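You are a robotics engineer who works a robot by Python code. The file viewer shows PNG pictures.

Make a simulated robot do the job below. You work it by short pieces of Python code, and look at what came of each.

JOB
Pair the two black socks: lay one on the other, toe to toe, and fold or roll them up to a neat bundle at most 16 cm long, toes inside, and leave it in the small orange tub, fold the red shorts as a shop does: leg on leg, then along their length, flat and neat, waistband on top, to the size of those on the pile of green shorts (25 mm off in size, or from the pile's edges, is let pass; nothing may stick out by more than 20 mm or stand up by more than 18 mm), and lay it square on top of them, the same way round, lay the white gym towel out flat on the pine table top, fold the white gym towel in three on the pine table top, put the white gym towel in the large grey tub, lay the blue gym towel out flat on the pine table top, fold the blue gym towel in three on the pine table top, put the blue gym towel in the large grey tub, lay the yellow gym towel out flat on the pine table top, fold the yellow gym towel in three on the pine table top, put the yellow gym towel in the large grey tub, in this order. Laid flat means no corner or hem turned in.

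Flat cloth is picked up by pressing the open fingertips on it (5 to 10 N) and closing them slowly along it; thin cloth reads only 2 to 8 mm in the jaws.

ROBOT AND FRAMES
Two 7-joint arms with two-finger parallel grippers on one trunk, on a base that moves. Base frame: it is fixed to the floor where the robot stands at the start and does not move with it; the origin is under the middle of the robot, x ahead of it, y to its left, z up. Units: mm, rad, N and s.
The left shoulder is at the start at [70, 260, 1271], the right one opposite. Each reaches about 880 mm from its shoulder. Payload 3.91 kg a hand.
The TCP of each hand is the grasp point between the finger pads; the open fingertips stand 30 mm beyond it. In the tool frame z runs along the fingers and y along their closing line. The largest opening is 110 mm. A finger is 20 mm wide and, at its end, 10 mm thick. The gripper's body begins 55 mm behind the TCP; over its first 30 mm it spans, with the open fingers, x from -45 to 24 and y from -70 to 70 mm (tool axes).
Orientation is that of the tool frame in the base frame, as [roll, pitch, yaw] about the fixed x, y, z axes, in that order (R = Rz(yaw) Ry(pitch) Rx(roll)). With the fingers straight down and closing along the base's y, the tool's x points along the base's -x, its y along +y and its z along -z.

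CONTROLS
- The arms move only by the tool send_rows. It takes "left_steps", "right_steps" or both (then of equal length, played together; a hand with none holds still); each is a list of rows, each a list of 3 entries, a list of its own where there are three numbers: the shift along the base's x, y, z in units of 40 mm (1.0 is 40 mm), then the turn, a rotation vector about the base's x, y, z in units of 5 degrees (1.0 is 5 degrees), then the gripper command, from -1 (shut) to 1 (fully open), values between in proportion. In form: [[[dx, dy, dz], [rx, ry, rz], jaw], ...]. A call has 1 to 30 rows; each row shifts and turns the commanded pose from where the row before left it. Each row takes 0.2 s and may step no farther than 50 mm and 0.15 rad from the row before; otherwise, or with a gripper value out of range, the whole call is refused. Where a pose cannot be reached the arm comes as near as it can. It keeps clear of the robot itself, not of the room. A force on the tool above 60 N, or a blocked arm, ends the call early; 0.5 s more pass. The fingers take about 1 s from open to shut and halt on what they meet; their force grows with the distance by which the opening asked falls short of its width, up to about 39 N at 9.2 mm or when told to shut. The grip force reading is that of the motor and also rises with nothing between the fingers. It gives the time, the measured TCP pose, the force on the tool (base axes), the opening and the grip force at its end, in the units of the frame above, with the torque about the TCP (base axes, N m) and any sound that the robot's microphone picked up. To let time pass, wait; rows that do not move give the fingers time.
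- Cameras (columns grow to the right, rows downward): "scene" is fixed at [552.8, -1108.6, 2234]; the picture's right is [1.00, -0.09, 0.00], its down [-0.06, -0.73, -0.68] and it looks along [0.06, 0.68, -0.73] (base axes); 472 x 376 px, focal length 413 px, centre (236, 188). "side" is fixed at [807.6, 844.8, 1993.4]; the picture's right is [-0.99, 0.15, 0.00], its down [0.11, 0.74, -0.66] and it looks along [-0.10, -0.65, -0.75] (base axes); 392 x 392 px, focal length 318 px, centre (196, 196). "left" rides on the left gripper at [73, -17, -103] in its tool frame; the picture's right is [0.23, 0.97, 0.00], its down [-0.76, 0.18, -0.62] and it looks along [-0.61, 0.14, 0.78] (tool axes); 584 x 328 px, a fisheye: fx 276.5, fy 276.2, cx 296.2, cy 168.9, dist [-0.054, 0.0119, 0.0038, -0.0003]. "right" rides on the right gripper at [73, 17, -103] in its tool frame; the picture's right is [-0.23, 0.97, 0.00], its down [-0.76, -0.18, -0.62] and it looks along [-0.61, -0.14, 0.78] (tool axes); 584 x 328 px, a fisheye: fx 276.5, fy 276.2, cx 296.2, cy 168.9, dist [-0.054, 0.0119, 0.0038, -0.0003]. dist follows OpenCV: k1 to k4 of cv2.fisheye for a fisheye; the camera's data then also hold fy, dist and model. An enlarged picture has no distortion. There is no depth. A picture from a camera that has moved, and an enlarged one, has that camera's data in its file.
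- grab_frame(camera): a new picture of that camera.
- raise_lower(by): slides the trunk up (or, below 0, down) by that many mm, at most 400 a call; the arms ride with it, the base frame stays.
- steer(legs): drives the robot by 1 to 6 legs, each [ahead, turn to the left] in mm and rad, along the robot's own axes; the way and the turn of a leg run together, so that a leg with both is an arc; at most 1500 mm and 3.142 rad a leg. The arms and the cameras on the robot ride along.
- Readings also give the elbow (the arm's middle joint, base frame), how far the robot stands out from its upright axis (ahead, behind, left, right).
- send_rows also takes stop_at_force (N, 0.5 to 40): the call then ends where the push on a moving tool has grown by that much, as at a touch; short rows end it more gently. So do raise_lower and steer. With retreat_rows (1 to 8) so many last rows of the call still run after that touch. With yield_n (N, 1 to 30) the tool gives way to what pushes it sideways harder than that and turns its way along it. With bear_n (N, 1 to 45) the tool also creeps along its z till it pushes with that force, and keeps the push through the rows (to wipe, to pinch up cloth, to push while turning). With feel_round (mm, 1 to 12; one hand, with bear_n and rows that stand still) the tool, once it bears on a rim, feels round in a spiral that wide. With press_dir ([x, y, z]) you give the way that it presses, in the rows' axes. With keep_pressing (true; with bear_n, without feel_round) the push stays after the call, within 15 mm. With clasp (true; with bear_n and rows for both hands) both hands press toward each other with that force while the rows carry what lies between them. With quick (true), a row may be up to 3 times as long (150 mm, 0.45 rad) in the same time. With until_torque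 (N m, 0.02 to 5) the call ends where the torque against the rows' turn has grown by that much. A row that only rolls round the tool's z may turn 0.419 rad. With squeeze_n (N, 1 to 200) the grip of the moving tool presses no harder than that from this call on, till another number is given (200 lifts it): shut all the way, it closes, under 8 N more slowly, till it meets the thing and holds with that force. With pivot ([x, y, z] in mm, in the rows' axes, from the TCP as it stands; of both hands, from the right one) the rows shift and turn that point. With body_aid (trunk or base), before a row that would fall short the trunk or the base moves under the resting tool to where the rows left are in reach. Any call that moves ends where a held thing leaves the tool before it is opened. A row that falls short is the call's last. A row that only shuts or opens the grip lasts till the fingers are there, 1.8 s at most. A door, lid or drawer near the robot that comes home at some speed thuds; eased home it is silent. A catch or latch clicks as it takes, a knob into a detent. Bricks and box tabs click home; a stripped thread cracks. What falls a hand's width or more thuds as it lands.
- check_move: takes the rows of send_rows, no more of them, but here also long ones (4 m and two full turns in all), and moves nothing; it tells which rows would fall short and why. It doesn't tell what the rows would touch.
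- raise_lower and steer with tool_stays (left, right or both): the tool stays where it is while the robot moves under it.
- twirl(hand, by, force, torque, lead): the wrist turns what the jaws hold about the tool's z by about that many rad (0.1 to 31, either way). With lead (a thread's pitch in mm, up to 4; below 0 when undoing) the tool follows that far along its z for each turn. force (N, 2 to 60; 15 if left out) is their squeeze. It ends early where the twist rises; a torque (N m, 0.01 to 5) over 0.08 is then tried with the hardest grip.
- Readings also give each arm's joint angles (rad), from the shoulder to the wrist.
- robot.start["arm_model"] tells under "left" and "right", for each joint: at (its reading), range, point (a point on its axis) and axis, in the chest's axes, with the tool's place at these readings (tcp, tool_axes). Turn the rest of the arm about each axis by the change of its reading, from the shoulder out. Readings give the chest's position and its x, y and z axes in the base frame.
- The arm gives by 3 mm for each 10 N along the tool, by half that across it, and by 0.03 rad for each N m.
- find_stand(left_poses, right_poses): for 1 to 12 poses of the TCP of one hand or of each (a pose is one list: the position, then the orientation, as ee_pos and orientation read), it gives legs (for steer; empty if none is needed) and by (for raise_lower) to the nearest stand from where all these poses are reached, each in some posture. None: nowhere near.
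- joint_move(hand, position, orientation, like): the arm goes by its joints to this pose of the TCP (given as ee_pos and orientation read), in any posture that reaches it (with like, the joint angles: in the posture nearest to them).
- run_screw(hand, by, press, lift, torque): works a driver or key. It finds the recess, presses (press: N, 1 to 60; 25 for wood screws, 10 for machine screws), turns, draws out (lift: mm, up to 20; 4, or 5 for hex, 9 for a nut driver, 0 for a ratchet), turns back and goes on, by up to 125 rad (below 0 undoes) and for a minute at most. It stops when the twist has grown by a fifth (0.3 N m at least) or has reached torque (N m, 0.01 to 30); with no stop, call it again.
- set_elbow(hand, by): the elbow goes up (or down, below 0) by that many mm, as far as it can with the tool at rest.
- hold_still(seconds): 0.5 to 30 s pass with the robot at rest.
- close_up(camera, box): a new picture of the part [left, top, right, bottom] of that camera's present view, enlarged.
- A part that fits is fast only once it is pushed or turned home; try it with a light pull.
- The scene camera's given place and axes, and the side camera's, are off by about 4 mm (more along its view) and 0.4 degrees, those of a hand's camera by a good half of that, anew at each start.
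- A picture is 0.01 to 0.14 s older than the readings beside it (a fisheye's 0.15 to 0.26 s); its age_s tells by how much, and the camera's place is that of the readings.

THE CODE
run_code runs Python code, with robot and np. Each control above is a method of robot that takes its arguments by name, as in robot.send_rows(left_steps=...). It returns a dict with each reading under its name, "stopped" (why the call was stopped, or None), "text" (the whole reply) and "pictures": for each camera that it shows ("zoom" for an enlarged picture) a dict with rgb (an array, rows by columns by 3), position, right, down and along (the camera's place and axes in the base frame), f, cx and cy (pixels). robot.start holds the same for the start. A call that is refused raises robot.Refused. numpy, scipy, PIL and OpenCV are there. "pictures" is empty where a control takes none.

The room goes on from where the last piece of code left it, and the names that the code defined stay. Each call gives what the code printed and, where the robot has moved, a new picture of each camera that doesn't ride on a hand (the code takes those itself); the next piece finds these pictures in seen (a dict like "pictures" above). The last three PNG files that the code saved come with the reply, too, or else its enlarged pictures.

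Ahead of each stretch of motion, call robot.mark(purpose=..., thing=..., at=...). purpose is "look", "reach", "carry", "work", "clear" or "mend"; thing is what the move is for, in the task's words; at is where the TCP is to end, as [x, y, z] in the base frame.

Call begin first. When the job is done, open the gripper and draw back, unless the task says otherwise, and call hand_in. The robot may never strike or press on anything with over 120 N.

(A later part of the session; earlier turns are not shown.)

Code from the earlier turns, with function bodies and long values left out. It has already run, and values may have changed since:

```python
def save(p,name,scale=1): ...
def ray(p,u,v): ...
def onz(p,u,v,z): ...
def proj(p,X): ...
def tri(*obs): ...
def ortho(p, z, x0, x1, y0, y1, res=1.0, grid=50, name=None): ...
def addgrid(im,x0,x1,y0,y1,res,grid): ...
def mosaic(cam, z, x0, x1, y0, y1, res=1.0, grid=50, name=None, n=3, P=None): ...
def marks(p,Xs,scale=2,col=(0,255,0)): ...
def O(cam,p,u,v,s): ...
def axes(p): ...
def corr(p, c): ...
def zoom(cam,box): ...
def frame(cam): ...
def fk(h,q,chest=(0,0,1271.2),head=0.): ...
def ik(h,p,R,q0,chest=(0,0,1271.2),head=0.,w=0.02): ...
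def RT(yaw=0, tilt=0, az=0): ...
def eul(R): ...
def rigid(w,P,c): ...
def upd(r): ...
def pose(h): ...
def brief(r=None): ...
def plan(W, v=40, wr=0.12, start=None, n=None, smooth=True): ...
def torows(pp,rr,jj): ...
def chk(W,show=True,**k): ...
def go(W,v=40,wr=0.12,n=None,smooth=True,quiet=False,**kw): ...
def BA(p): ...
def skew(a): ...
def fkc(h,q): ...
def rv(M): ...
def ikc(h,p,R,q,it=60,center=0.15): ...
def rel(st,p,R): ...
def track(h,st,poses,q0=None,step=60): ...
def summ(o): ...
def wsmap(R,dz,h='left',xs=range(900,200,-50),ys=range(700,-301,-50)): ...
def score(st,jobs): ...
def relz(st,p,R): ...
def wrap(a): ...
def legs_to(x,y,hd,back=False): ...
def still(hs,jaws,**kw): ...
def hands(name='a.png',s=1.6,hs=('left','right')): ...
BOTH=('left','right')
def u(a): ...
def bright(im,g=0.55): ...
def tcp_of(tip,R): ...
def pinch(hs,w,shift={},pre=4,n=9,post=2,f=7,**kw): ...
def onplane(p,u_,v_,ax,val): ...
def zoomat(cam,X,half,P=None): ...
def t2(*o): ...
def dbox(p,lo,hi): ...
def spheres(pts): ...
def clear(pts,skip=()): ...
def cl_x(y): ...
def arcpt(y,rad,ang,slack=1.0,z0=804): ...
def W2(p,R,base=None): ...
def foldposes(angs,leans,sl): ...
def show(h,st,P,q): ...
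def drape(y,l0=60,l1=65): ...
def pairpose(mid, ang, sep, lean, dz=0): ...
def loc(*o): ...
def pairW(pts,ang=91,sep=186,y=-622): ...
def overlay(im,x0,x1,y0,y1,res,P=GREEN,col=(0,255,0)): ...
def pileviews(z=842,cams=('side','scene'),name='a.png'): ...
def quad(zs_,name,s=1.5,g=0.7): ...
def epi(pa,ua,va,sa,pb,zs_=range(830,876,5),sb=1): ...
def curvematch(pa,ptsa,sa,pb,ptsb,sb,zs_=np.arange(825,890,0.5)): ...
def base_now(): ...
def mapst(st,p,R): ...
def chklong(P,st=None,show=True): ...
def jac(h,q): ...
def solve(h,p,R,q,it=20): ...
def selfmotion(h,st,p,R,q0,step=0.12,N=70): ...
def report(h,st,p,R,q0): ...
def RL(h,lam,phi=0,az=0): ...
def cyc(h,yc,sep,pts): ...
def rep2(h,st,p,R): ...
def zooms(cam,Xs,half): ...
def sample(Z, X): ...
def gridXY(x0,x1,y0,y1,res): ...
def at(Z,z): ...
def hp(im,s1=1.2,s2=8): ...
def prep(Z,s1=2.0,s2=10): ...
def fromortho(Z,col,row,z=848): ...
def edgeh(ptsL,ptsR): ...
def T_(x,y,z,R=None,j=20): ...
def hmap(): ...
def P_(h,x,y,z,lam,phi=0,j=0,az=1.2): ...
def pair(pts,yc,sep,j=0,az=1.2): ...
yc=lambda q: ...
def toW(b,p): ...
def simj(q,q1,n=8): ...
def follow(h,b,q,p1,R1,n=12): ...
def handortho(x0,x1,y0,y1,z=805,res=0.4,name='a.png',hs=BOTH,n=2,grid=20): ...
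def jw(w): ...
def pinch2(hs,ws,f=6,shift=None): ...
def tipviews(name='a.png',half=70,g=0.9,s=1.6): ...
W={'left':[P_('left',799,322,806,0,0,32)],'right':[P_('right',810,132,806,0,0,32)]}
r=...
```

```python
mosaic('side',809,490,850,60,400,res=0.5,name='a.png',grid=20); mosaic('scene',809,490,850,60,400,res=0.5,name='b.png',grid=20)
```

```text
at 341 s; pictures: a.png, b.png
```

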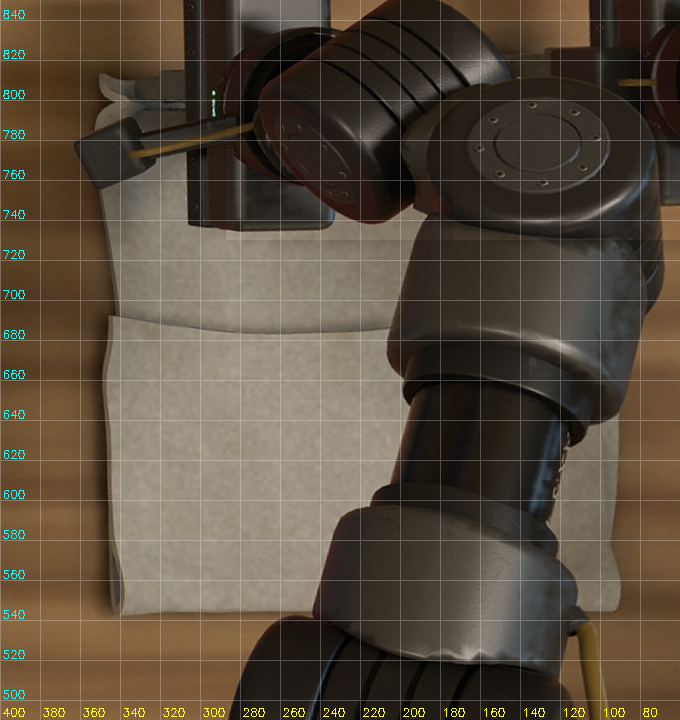

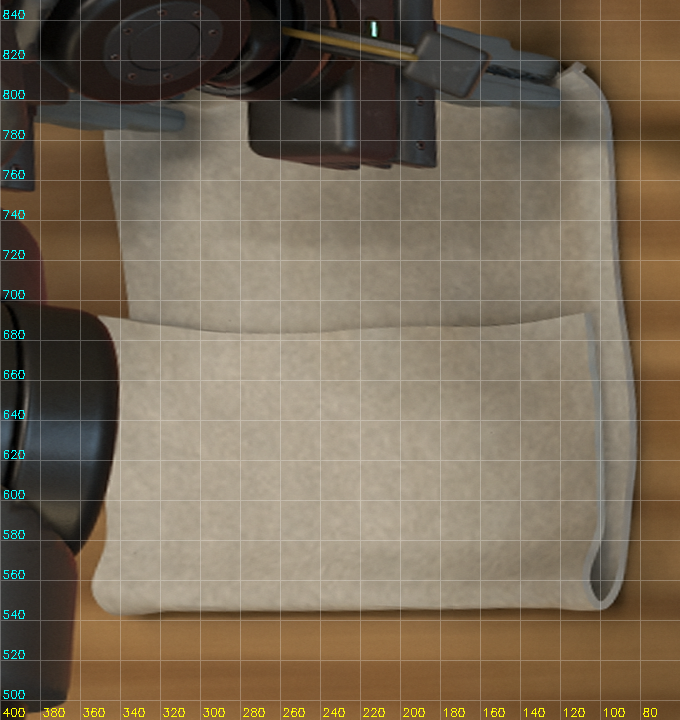

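```python
robot.mark(purpose='work',thing='white gym towel (fold the far third over)',at=[603,316,856])
def pair2(pts,yl,yr,dl,dr,j=0):
    # pts: x,z,lam[,jaw]; yl,yr,dl,dr: (start,end) blended along the list
    W={h:[] for h in BOTH}; n=len(pts)
    for i,q in enumerate(pts):
        t=(i+1)/n; jj=q[3] if len(q)>3 else j
        f=lambda a:a[0]+(a[1]-a[0])*t
        W['left'].append(P_('left',q[0]+f(dl),f(yl),q[1],q[2],0,jj)); W['right'].append(P_('right',q[0]+f(dr),f(yr),q[1],q[2],0,jj))
    return W
W=pair2([(790,845,2),(755,888,6),(702,906,10),(652,888,12),(616,853,12),(603,828,10)],(321,317),(133,128),(-5,-2),(5,2))
Wsw=pair([(603,826,0,0),(603,819,-4,0),(565,819,-4,0),(510,827,-4,0)],222,178)
t=chklong({h:W[h]+Wsw[h] for h in BOTH})
if 'every' in t:
    r=go(W,v=18)
    Z=tipviews('a.png',120)
```

```text
every row is in reach
t 345.3 stopped: None | base [157.3, 261.6, 0.049] chest z 1245.1
  left [596.4, 317.8, 854.6] [170.3  -0.2  91.3] F [0.3, -1.6, 0.2] w 3.6 gf 38.8 elb [597.0, 523.0, 1217.0] q [ 1.53  0.03 -2.01  1.84 -1.19 -0.32  1.78]
  right [600.7, 127.8, 855.1] [-170.    -0.4  -89.1] F [0.4, 1.0, 0.5] w 3.1 gf 39.3 elb [611.0, -79.0, 1212.0] q [ 1.52  0.34 -2.02  2.05 -1.2  -0.43  1.71]
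  >> left joints allow a turn about the tool's z of: [4.887, -1.222] | right joints allow a turn about the tool's z of: [1.222, -4.712]
  off: {'left': [0.6, 0.9, -2.9], 'right': [0.9, -0.1, -2.4]} 20 rows
at 345 s; pictures: scene, side, a.png
```

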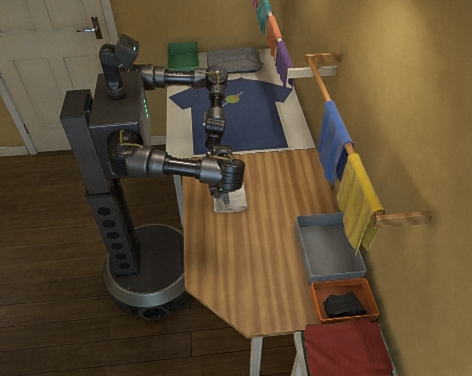

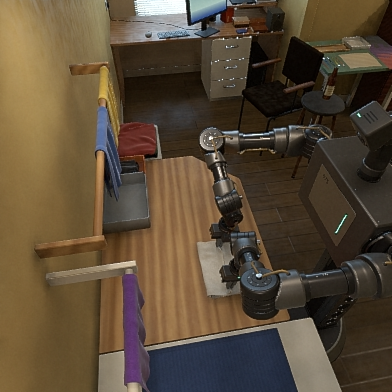

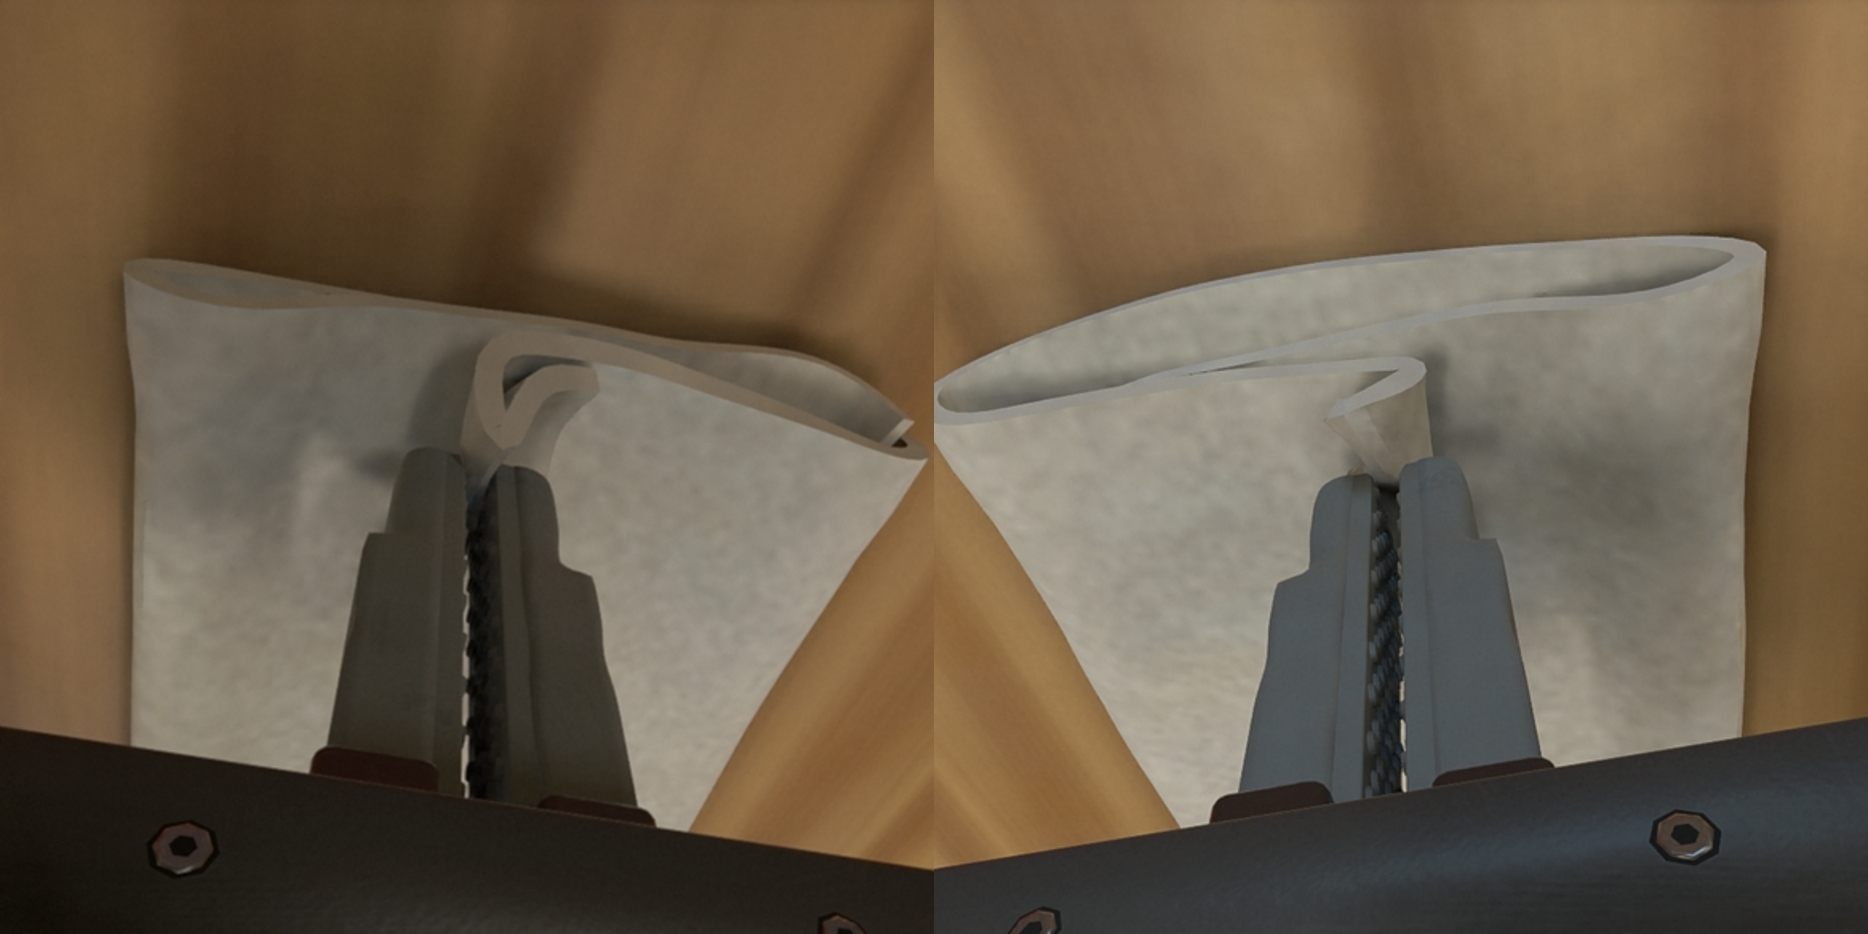

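```python
def pr(x,z,lam,j,yl=316,yr=130,dl=-2,dr=2,phi=0): return {'left':[P_('left',x+dl,yl,z,lam,phi,j)],'right':[P_('right',x+dr,yr,z,lam,phi,j)]}
def cat(*Ws): return {h:sum((w[h] for w in Ws),[]) for h in Ws[0]}
r=go(cat(pr(604,829,4,36),pr(606,829,-4,72)),v=12,wr=0.07,n=5)
Z=tipviews('a.png',130)
```

```text
Traceback (most recent call last):
  File "code152", line 4, in <module>
    r=go(cat(pr(604,829,4,36),pr(606,829,-4,72)),v=12,wr=0.07,n=5)
  File "code15", line 48, in go
    o=plan(W,v=v,wr=wr,n=n,smooth=smooth); rows={h:torows(*o[h]) for h in o}; N=len(next(iter(rows.values())))
  File "code15", line 26, in plan
    n=list(n)
TypeError: 'int' object is not iterable
at 345 s; pictures: none, as the robot has not moved
```

```python
r=go(cat(pr(604,829,4,36),pr(606,829,-4,72)),n=[3,4])
Z=tipviews('a.png',130)
```

```text
t 347.1 stopped: None | base [157.3, 261.6, 0.049] chest z 1245.1
  left [606.6, 315.5, 858.2] [-176.    -0.2   91.3] F [0.0, -0.6, -0.1] w 72.3 gf 0.1 elb [597.0, 529.0, 1216.0] q [ 1.52  0.04 -1.96  1.65 -1.18 -0.01  1.57]
  right [609.9, 130.5, 858.3] [175.9   0.3 -88.7] F [0.0, -0.3, 0.2] w 72.3 gf 0.1 elb [610.0, -85.0, 1215.0] q [ 1.52  0.36 -1.96  1.86 -1.19 -0.09  1.5 ]
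  >> left joints allow a turn about the tool's z of: [4.712, -1.396] | right joints allow a turn about the tool's z of: [1.571, -4.538]
  off: {'left': [0.5, -0.5, -0.7], 'right': [-0.2, 0.5, -0.6]} 7 rows
at 347 s; pictures: scene, side, a.png
```

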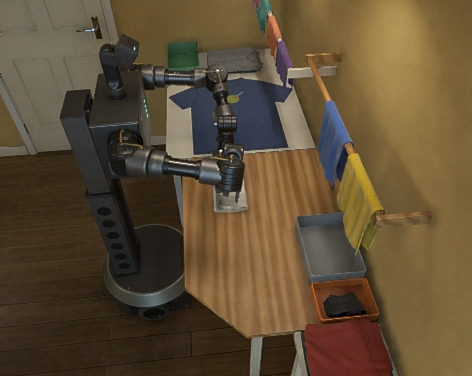

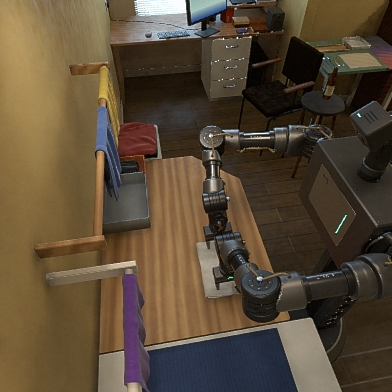

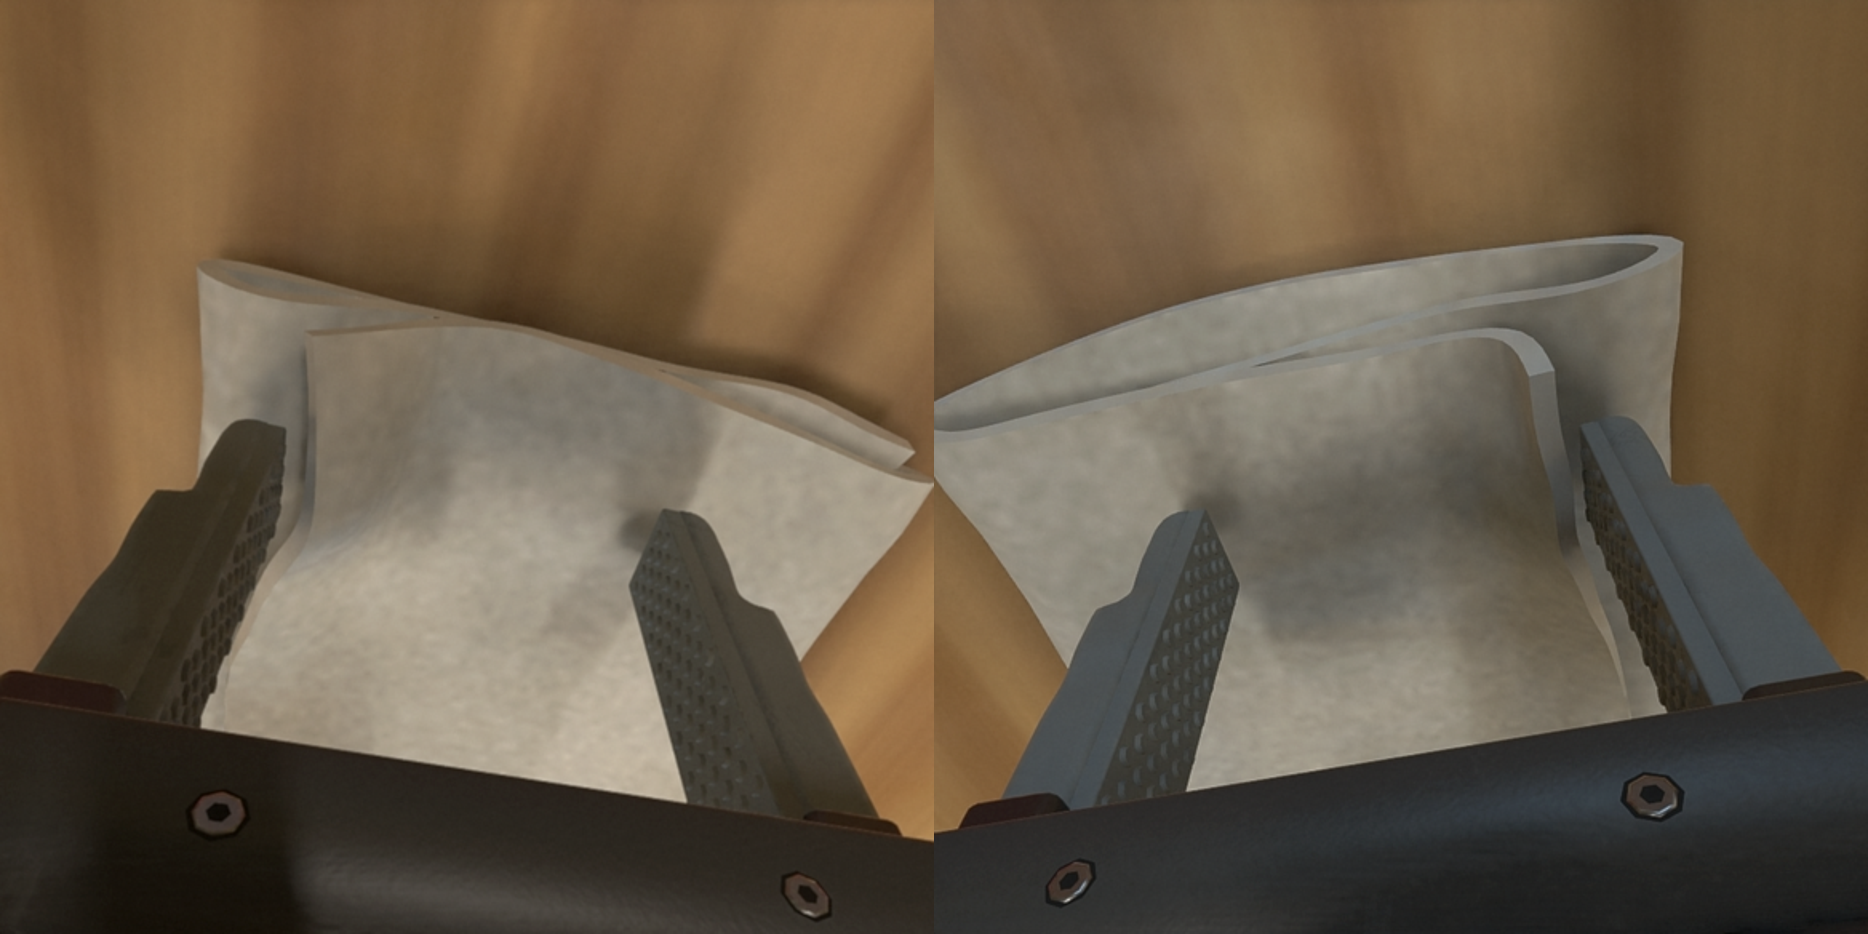

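```python
robot.mark(purpose='clear',thing='white gym towel',at=[570,310,905])
r=go(cat(pr(560,829,-4,72),pr(540,842,-2,72),pr(570,880,0,50,yl=305,yr=135)),v=16)
handortho(510,730,{'left':190,'right':60},{'left':380,'right':250},z=818,res=0.35,name='a.png',n=3)
zc=zoomat('scene',np.array([620,200,815.]),36); zs=zoomat('side',np.array([620,230,815.]),42); quad([zc,zs],'b.png',2,1.0)
```

```text
t 349.4 stopped: None | base [157.3, 261.6, 0.049] chest z 1249.2
  left [567.3, 306.0, 910.4] [179.8   0.2  91.4] F [0.1, -0.3, -0.1] w 50.4 gf 0.1 elb [597.0, 520.0, 1268.0] q [ 1.65  0.02 -1.96  1.91 -1.18 -0.05  1.84]
  right [572.5, 134.8, 911.5] [-1.798e+02 -1.000e-01 -8.880e+01] F [0.4, 0.1, -0.3] w 50.2 gf 0.1 elb [612.0, -76.0, 1271.0] q [ 1.66  0.33 -2.01  2.13 -1.18 -0.14  1.78]
  >> left joints allow a turn about the tool's z of: [5.061, -1.222] | right joints allow a turn about the tool's z of: [1.222, -4.712]
  off: {'left': [-0.7, 1.0, 0.4], 'right': [0.5, -0.2, 1.5]} 9 rows
at 349 s; pictures: scene, side, a.png, b.png
```

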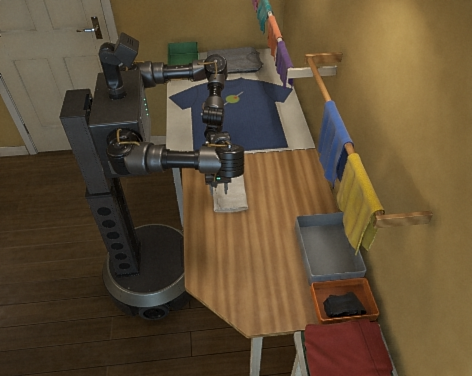

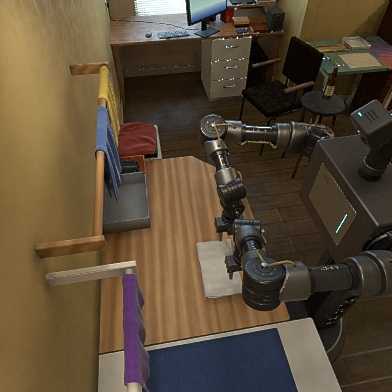

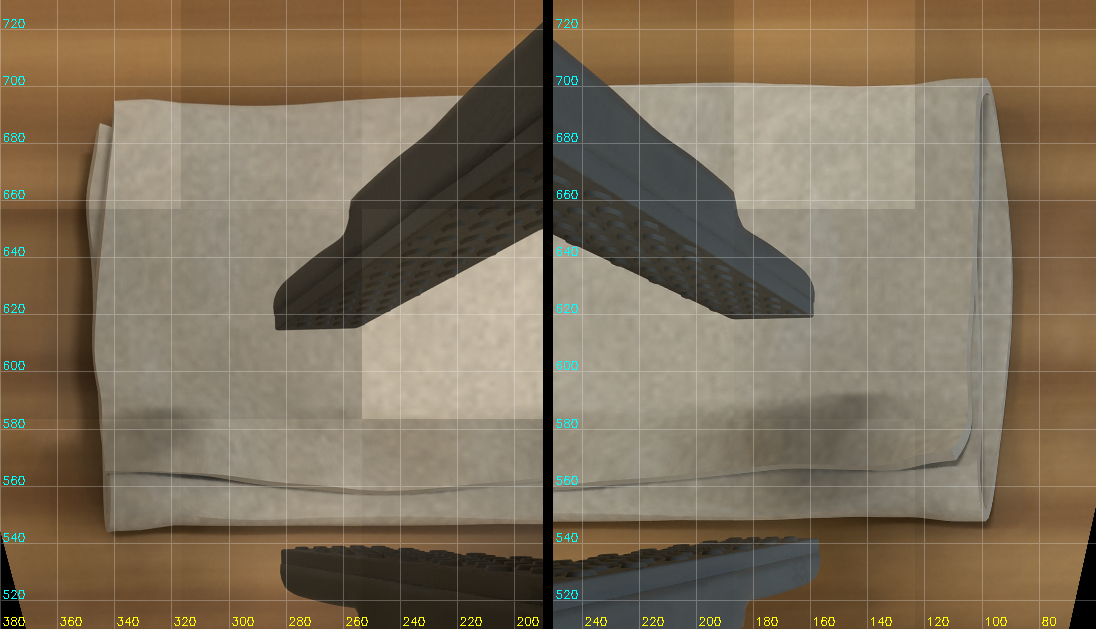

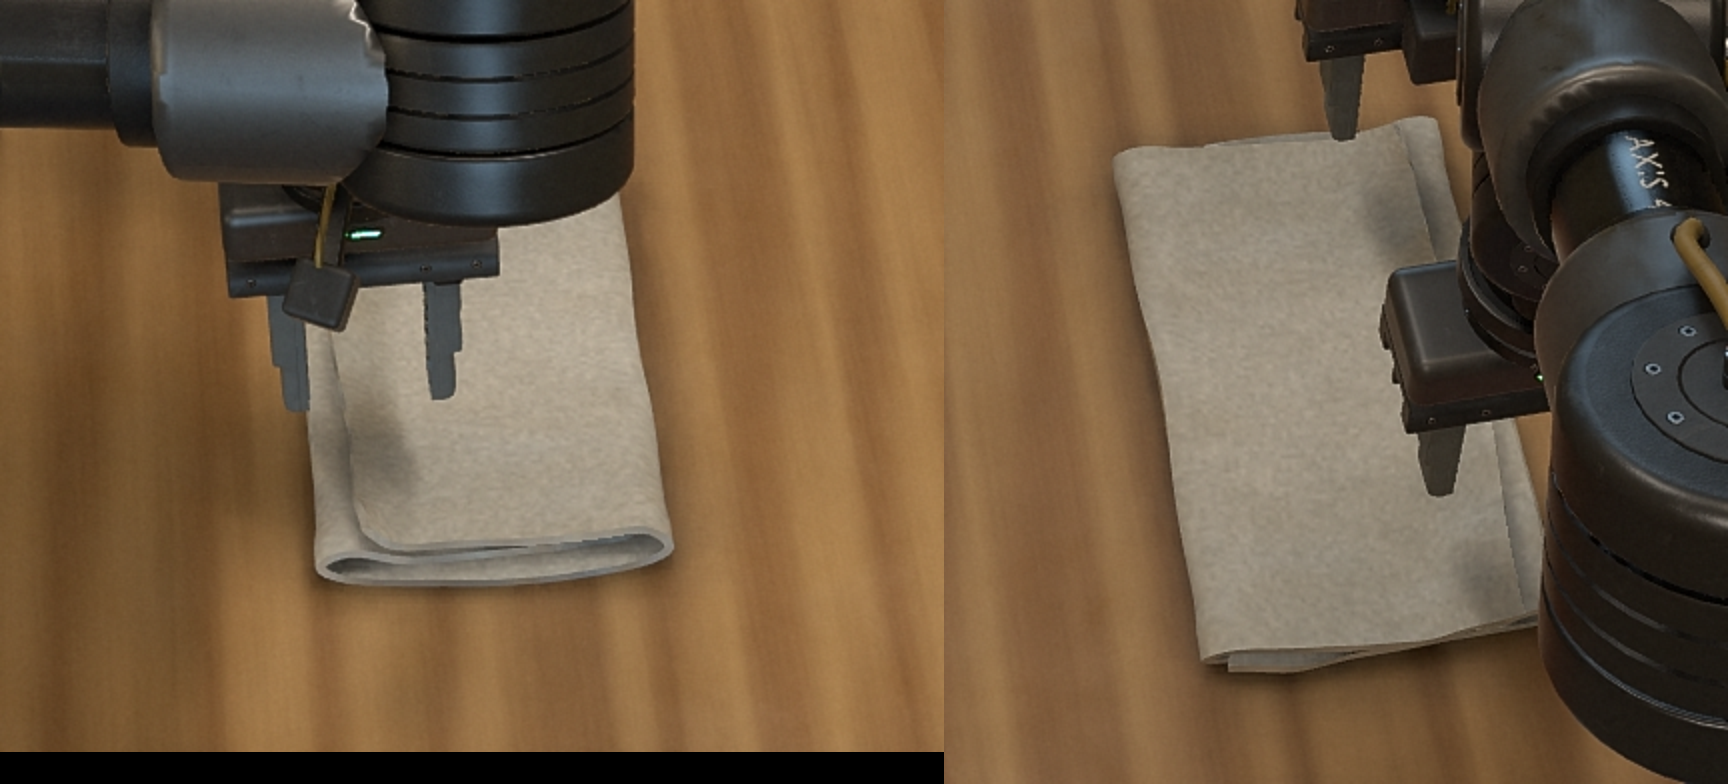

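```python
zc=zoomat('scene',np.array([995,-170,830.]),48); zs=zoomat('side',np.array([995,-170,830.]),36); quad([zc,zs],'a.png',2.2,0.9)
```

```text
at 349 s; pictures: a.png
```

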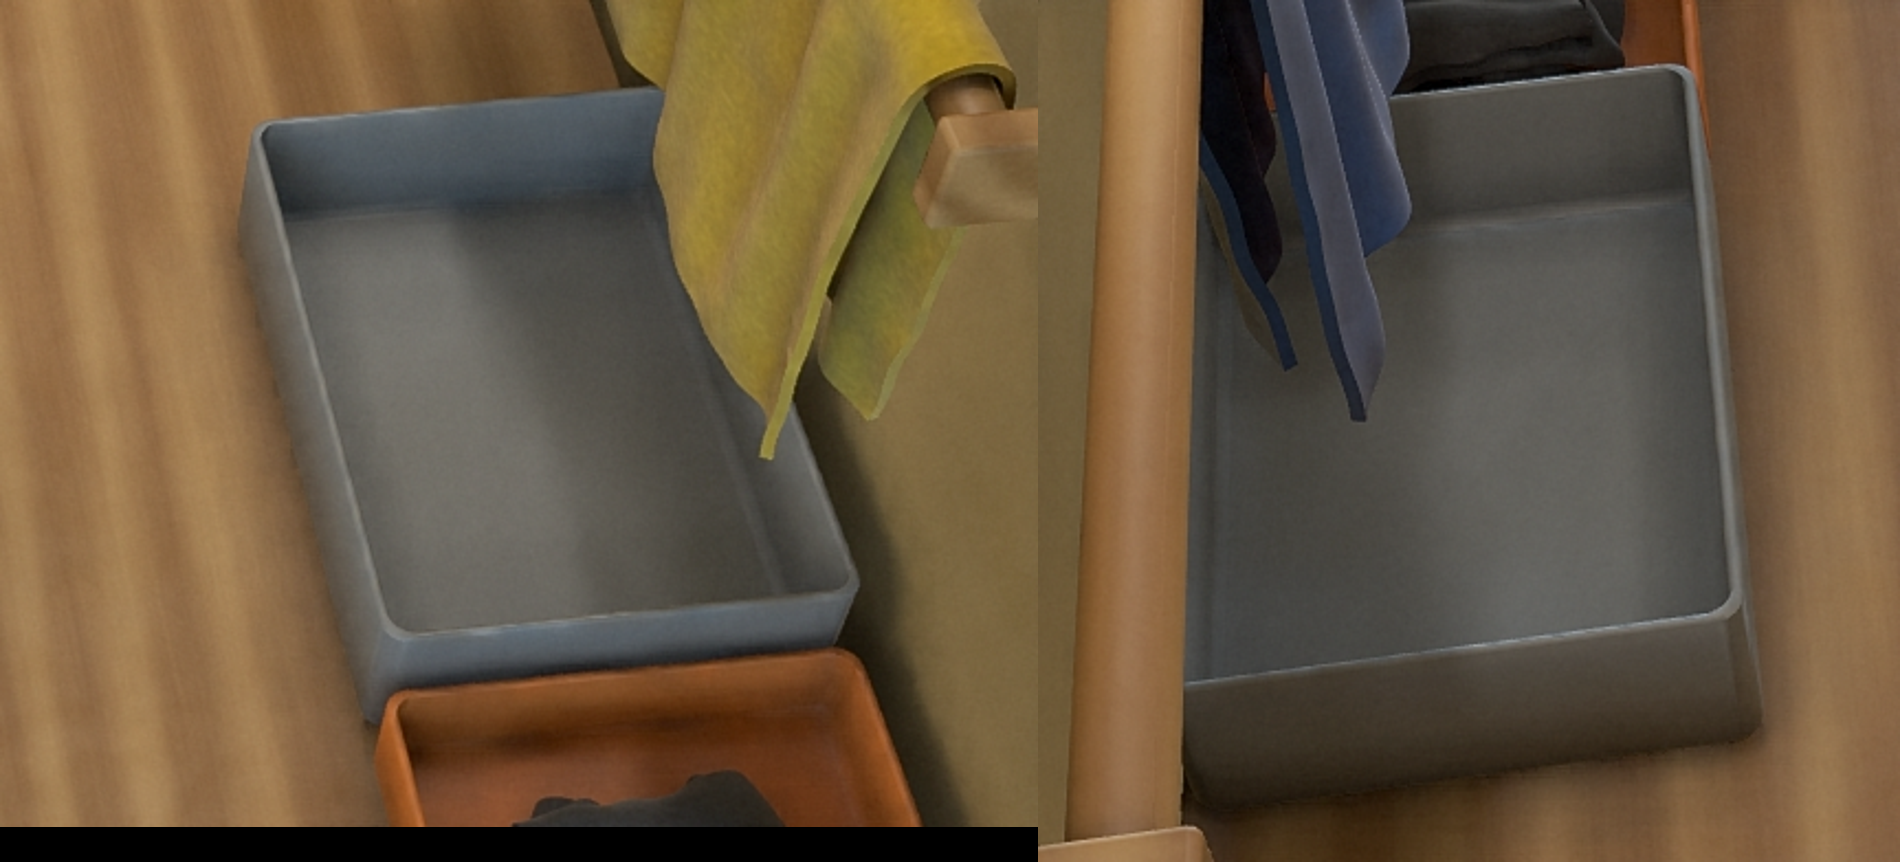

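```python
f=lambda p,a,b,z,o=0: np.round(onz(p,(a-o)/2.2,b/2.2,z)[:2]).tolist()
print('rim scene',[f(zc,a,b,880) for a,b in [(268,125),(600,93),(395,628),(845,582),(330,400),(800,440)]])
print('floor scene',[f(zc,a,b,804) for a,b in [(300,218),(620,190),(700,390),(770,590)]])
print('rim side',[f(zs,a,b,880,1038) for a,b in [(1680,72),(1400,98),(1725,605),(1200,680)]])
print('floor side',[f(zs,a,b,804,1038) for a,b in [(1660,200),(1430,225),(1215,400),(1210,660)]])
robot.mark(purpose='reach',thing='white gym towel (folded)',at=[585,308,843])
W={'left':[P_('left',585,306,840,5,0,54),P_('left',586,306,816,5,0,54)],'right':[P_('right',588,132,840,5,0,54),P_('right',589,132,816,5,0,54)]}
r=go(W,v=16)
r=pinch2(BOTH,[54,54,54,45,36,27,0,0],f=8)
Z=tipviews('a.png',110)
```

```text
rim scene [[897.0, -26.0], [1063.0, -20.0], [899.0, -309.0], [1100.0, -303.0], [895.0, -188.0], [1102.0, -229.0]]
floor scene [[921.0, -26.0], [1086.0, -23.0], [1093.0, -147.0], [1095.0, -259.0]]
rim side [[900.0, -310.0], [1015.0, -311.0], [895.0, -29.0], [1084.0, -22.0]]
floor side [[918.0, -311.0], [1015.0, -311.0], [1102.0, -225.0], [1099.0, -91.0]]
t 351.0 stopped: None | base [157.3, 261.6, 0.049] chest z 1249.1
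  left [582.9, 305.1, 846.8] [ 1.75e+02 -1.00e-01  9.11e+01] F [0.0, -0.2, 3.0] w 53.3 gf 0.0 elb [596.0, 509.0, 1218.0] q [ 1.53 -0.01 -2.05  1.8  -1.13 -0.23  1.76]
  right [585.6, 131.3, 845.3] [-174.9   -0.2  -88.9] F [0.4, -0.2, 0.5] w 54.1 gf 0.0 elb [612.0, -72.0, 1215.0] q [ 1.52  0.32 -2.07  2.02 -1.13 -0.35  1.69]
  >> left joints allow a turn about the tool's z of: [4.887, -1.222] | right joints allow a turn about the tool's z of: [1.396, -4.712]
  off: {'left': [-0.5, -0.8, 0.9], 'right': [-0.8, -0.6, -0.6]} 5 rows
t 354.3 stopped: None | base [157.3, 261.6, 0.049] chest z 1249.0
  left [584.1, 305.1, 838.8] [174.8   0.2  91. ] F [0.0, -1.6, 8.3] w 8.1 gf 36.6 elb [596.0, 510.0, 1212.0] q [ 1.51 -0.01 -2.05  1.78 -1.12 -0.24  1.74]
  right [586.0, 132.1, 838.8] [-174.9    0.3  -88.8] F [1.1, 0.7, 8.6] w 12.0 gf 38.5 elb [611.0, -74.0, 1209.0] q [ 1.5   0.33 -2.07  2.01 -1.12 -0.36  1.66]
  >> left joints allow a turn about the tool's z of: [4.887, -1.222] | right joints allow a turn about the tool's z of: [1.396, -4.712]
at 354 s; pictures: scene, side, a.png
```

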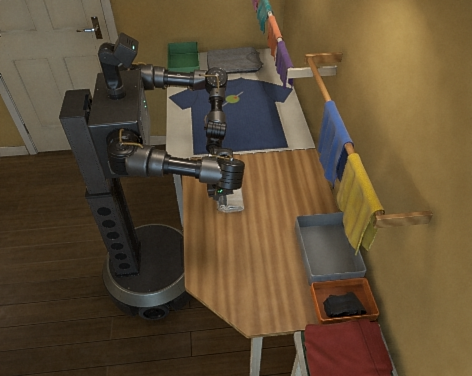

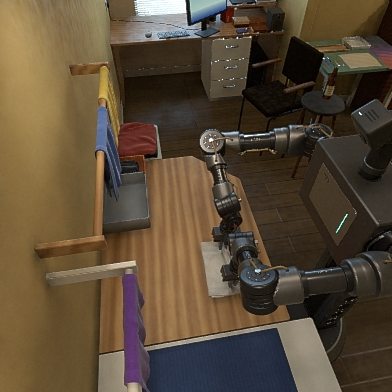

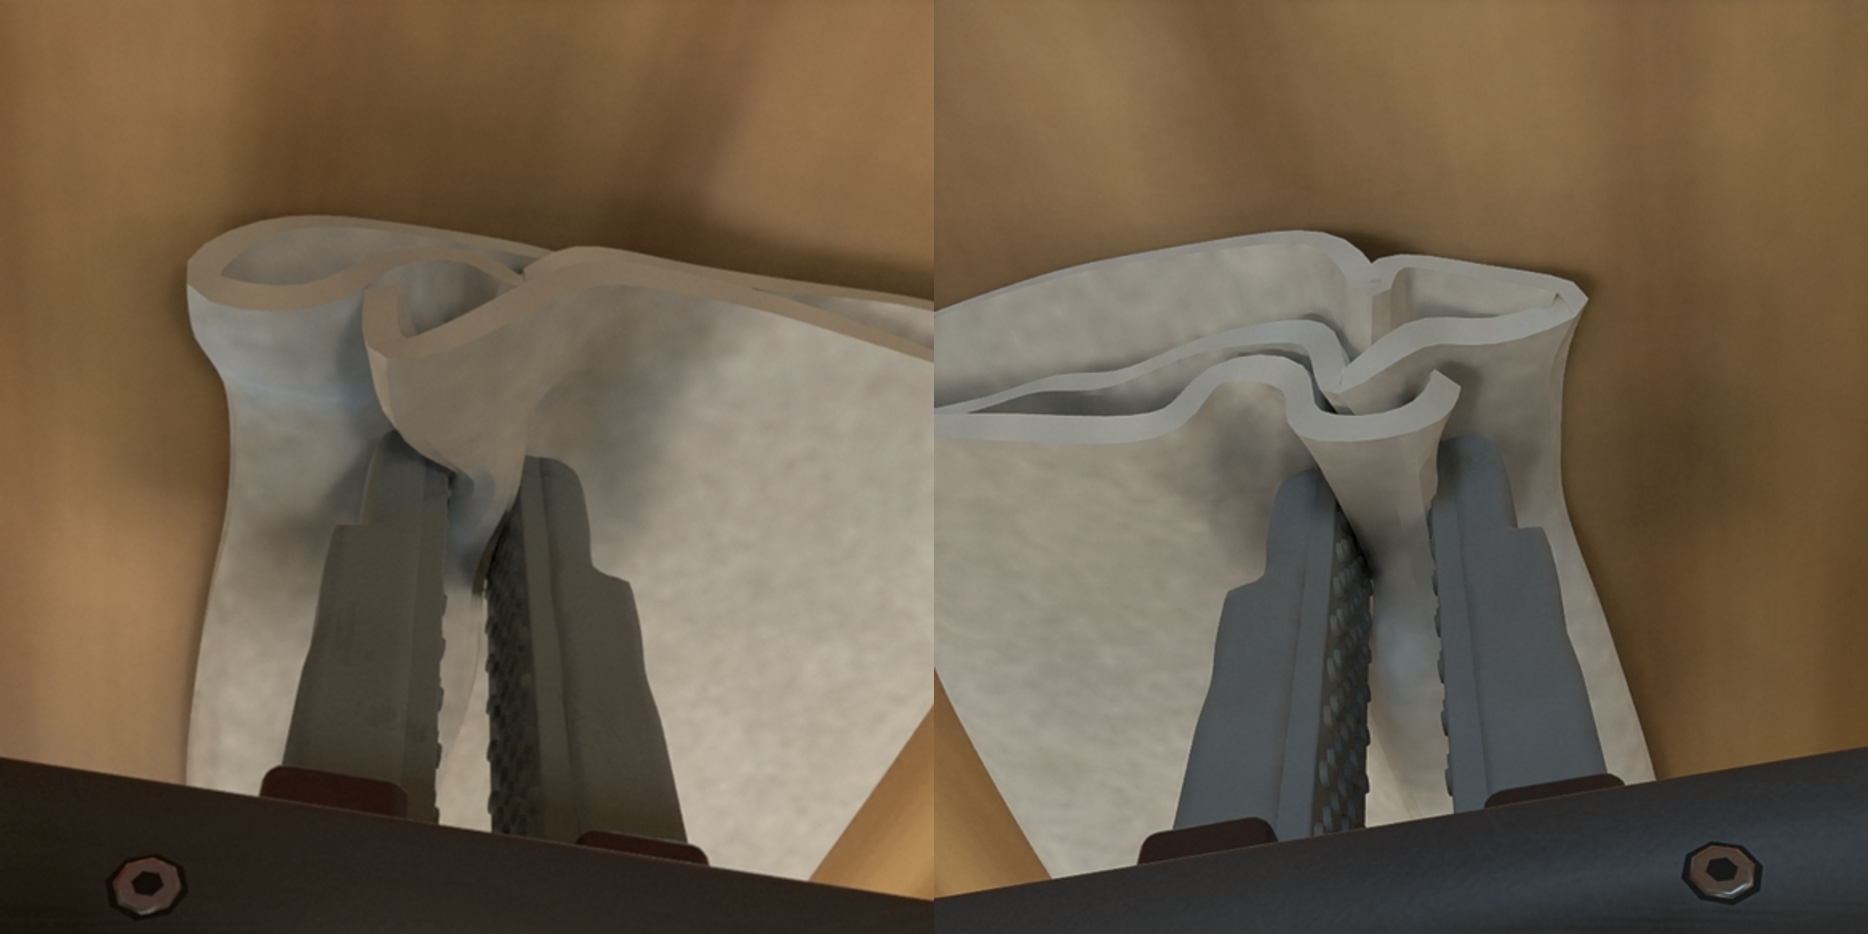

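```python
robot.mark(purpose='carry',thing='white gym towel',at=[650,305,1020])
def pb(x,z,lam,j=0,yl=305,yr=132): return pr(x,z,lam,j,yl,yr,-1.5,1.5)
r=go(cat(pb(595,845,6),pb(630,900,12),pb(665,990,25)),v=18)
zc=zoomat('scene',np.array([660,180,940.]),36); zs=zoomat('side',np.array([660,260,940.]),48); quad([zc,zs],'b.png',2,1.0)
hands('a.png',1.6)
```

```text
t 357.4 stopped: None | base [157.3, 261.6, 0.049] chest z 1246.7
  left [651.1, 304.6, 1015.0] [155.3  -0.2  91.4] F [-0.1, -1.3, 0.0] w 7.8 gf 34.9 elb [578.0, 504.0, 1366.0] q [ 1.92 -0.02 -1.96  1.97 -1.24 -0.22  1.95]
  right [654.1, 131.3, 1014.4] [-155.4   -0.2  -89. ] F [-0.3, 2.0, -0.8] w 10.9 gf 34.6 elb [595.1, -71.0, 1364.0] q [ 1.93  0.32 -2.01  2.22 -1.25 -0.32  1.9 ]
  >> left joints allow a turn about the tool's z of: [5.061, -1.047] | right joints allow a turn about the tool's z of: [1.047, -4.887]
  off: {'left': [0.3, -0.1, -2.2], 'right': [0.3, -0.4, -2.8]} 13 rows
at 358 s; pictures: scene, side, b.png, a.png
```

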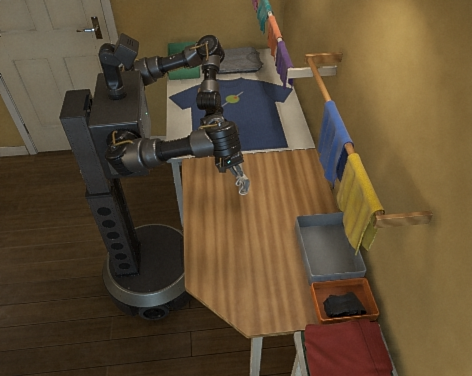

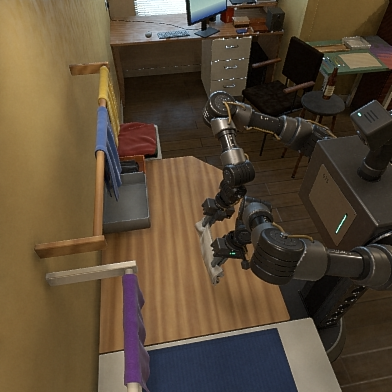

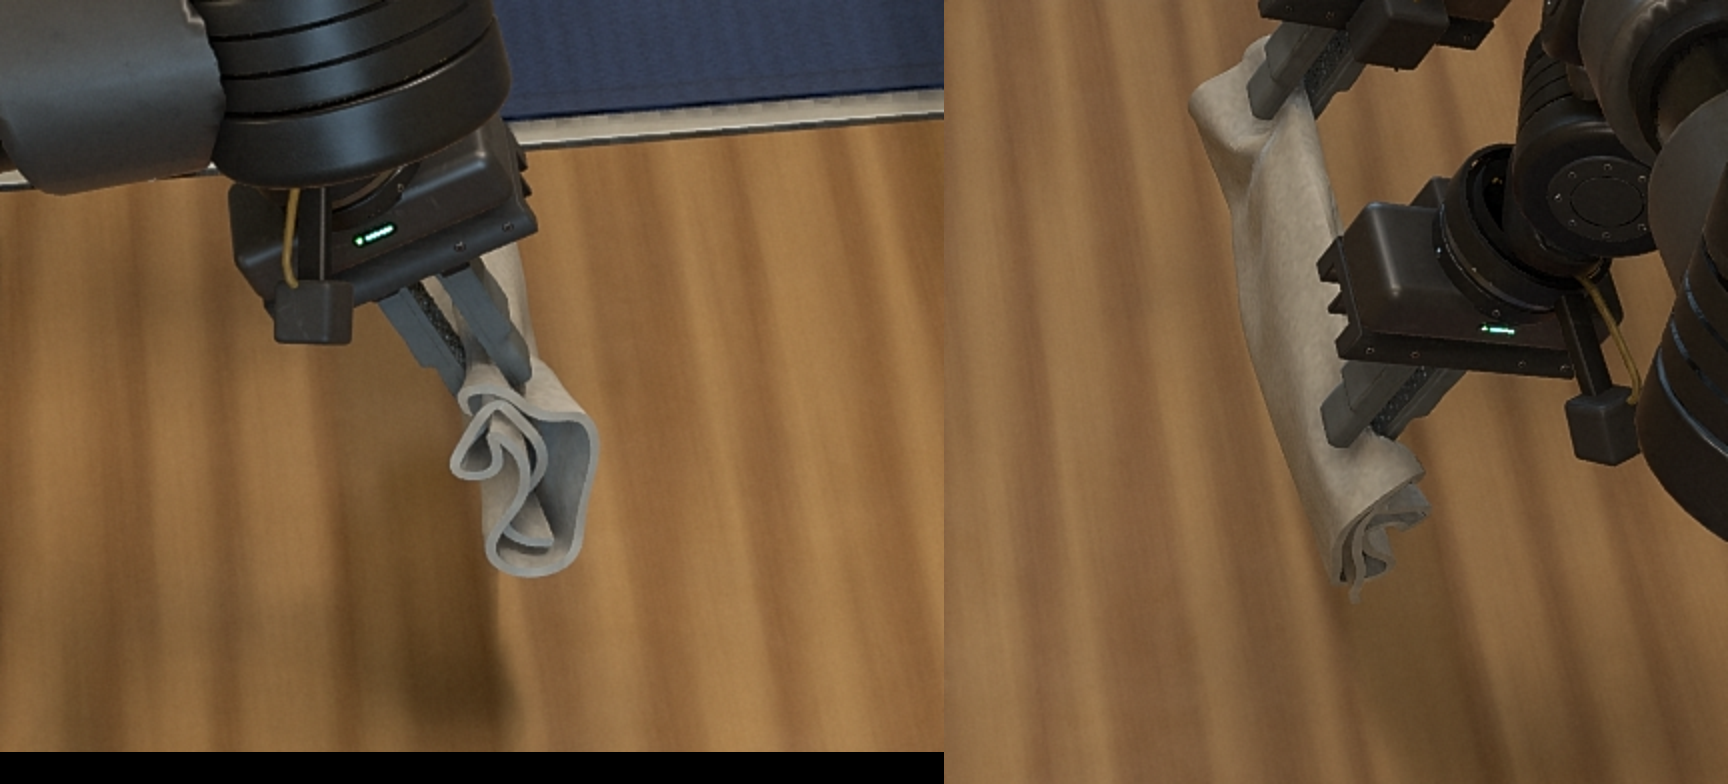

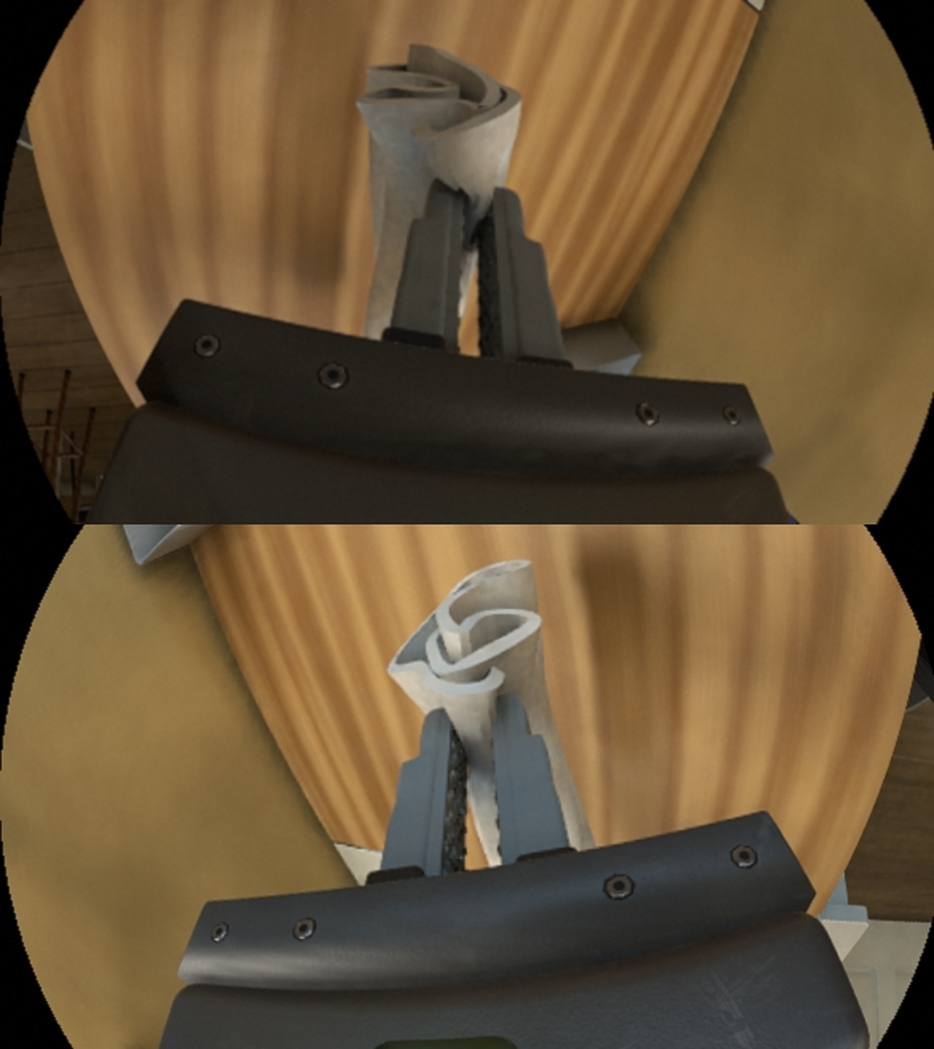

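```python
def arc_to(x,y,hd,R,left=True):
    # turn in place, straight, then an arc of radius R that ends at (x,y,hd)
    b=base_now(); s=1 if left else -1
    c=np.array([x,y])+s*R*np.array([-np.sin(hd),np.cos(hd)])
    d=c-b[:2]; D=np.linalg.norm(d); th=np.arctan2(d[1],d[0])-s*np.arcsin(R/D); Ls=np.sqrt(D*D-R*R)
    wrap=lambda a:(a+np.pi)%(2*np.pi)-np.pi
    a=wrap(hd-th)
    return [[0.0,float(wrap(th-b[2]))],[float(Ls),0.0],[float(abs(a)*R),float(a)]]
L=arc_to(345,-108,0.03,150); print(L)
robot.mark(purpose='carry',thing='white gym towel',at=[840,-75,1015])
r=robot.steer(legs=L); upd(r); brief()
hands('a.png',1.6)
```

```text
[[0.0, -1.4766927422002365], [243.54937002897324, 0.0], [218.65391133003556, 1.457692742200237]]
t 363.8 stopped: stopped in leg 1: the robot was blocked (the scanner: something stands in the base's way); the commanded pose is now the measured one | base [157.1, 261.2, -0.393] chest z 1246.7
  left [623.5, 92.8, 1014.3] [ 1.553e+02 -1.000e-01  6.650e+01] F [-0.2, -1.0, 0.0] w 7.5 gf 33.9 elb [642.0, 304.0, 1365.0] q [ 1.92 -0.02 -1.96  1.97 -1.24 -0.22  1.95]
  right [553.4, -65.4, 1013.1] [-155.4   -0.3 -113.5] F [0.4, 1.3, -0.2] w 10.9 gf 33.7 elb [414.0, -224.0, 1363.0] q [ 1.93  0.32 -2.01  2.22 -1.24 -0.33  1.88]
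  >> stops so far: 1 | stopped in leg 1: the robot was blocked (the scanner: something stands in the base's way); the commanded pose is now the measured one
at 364 s; pictures: scene, side, a.png
```

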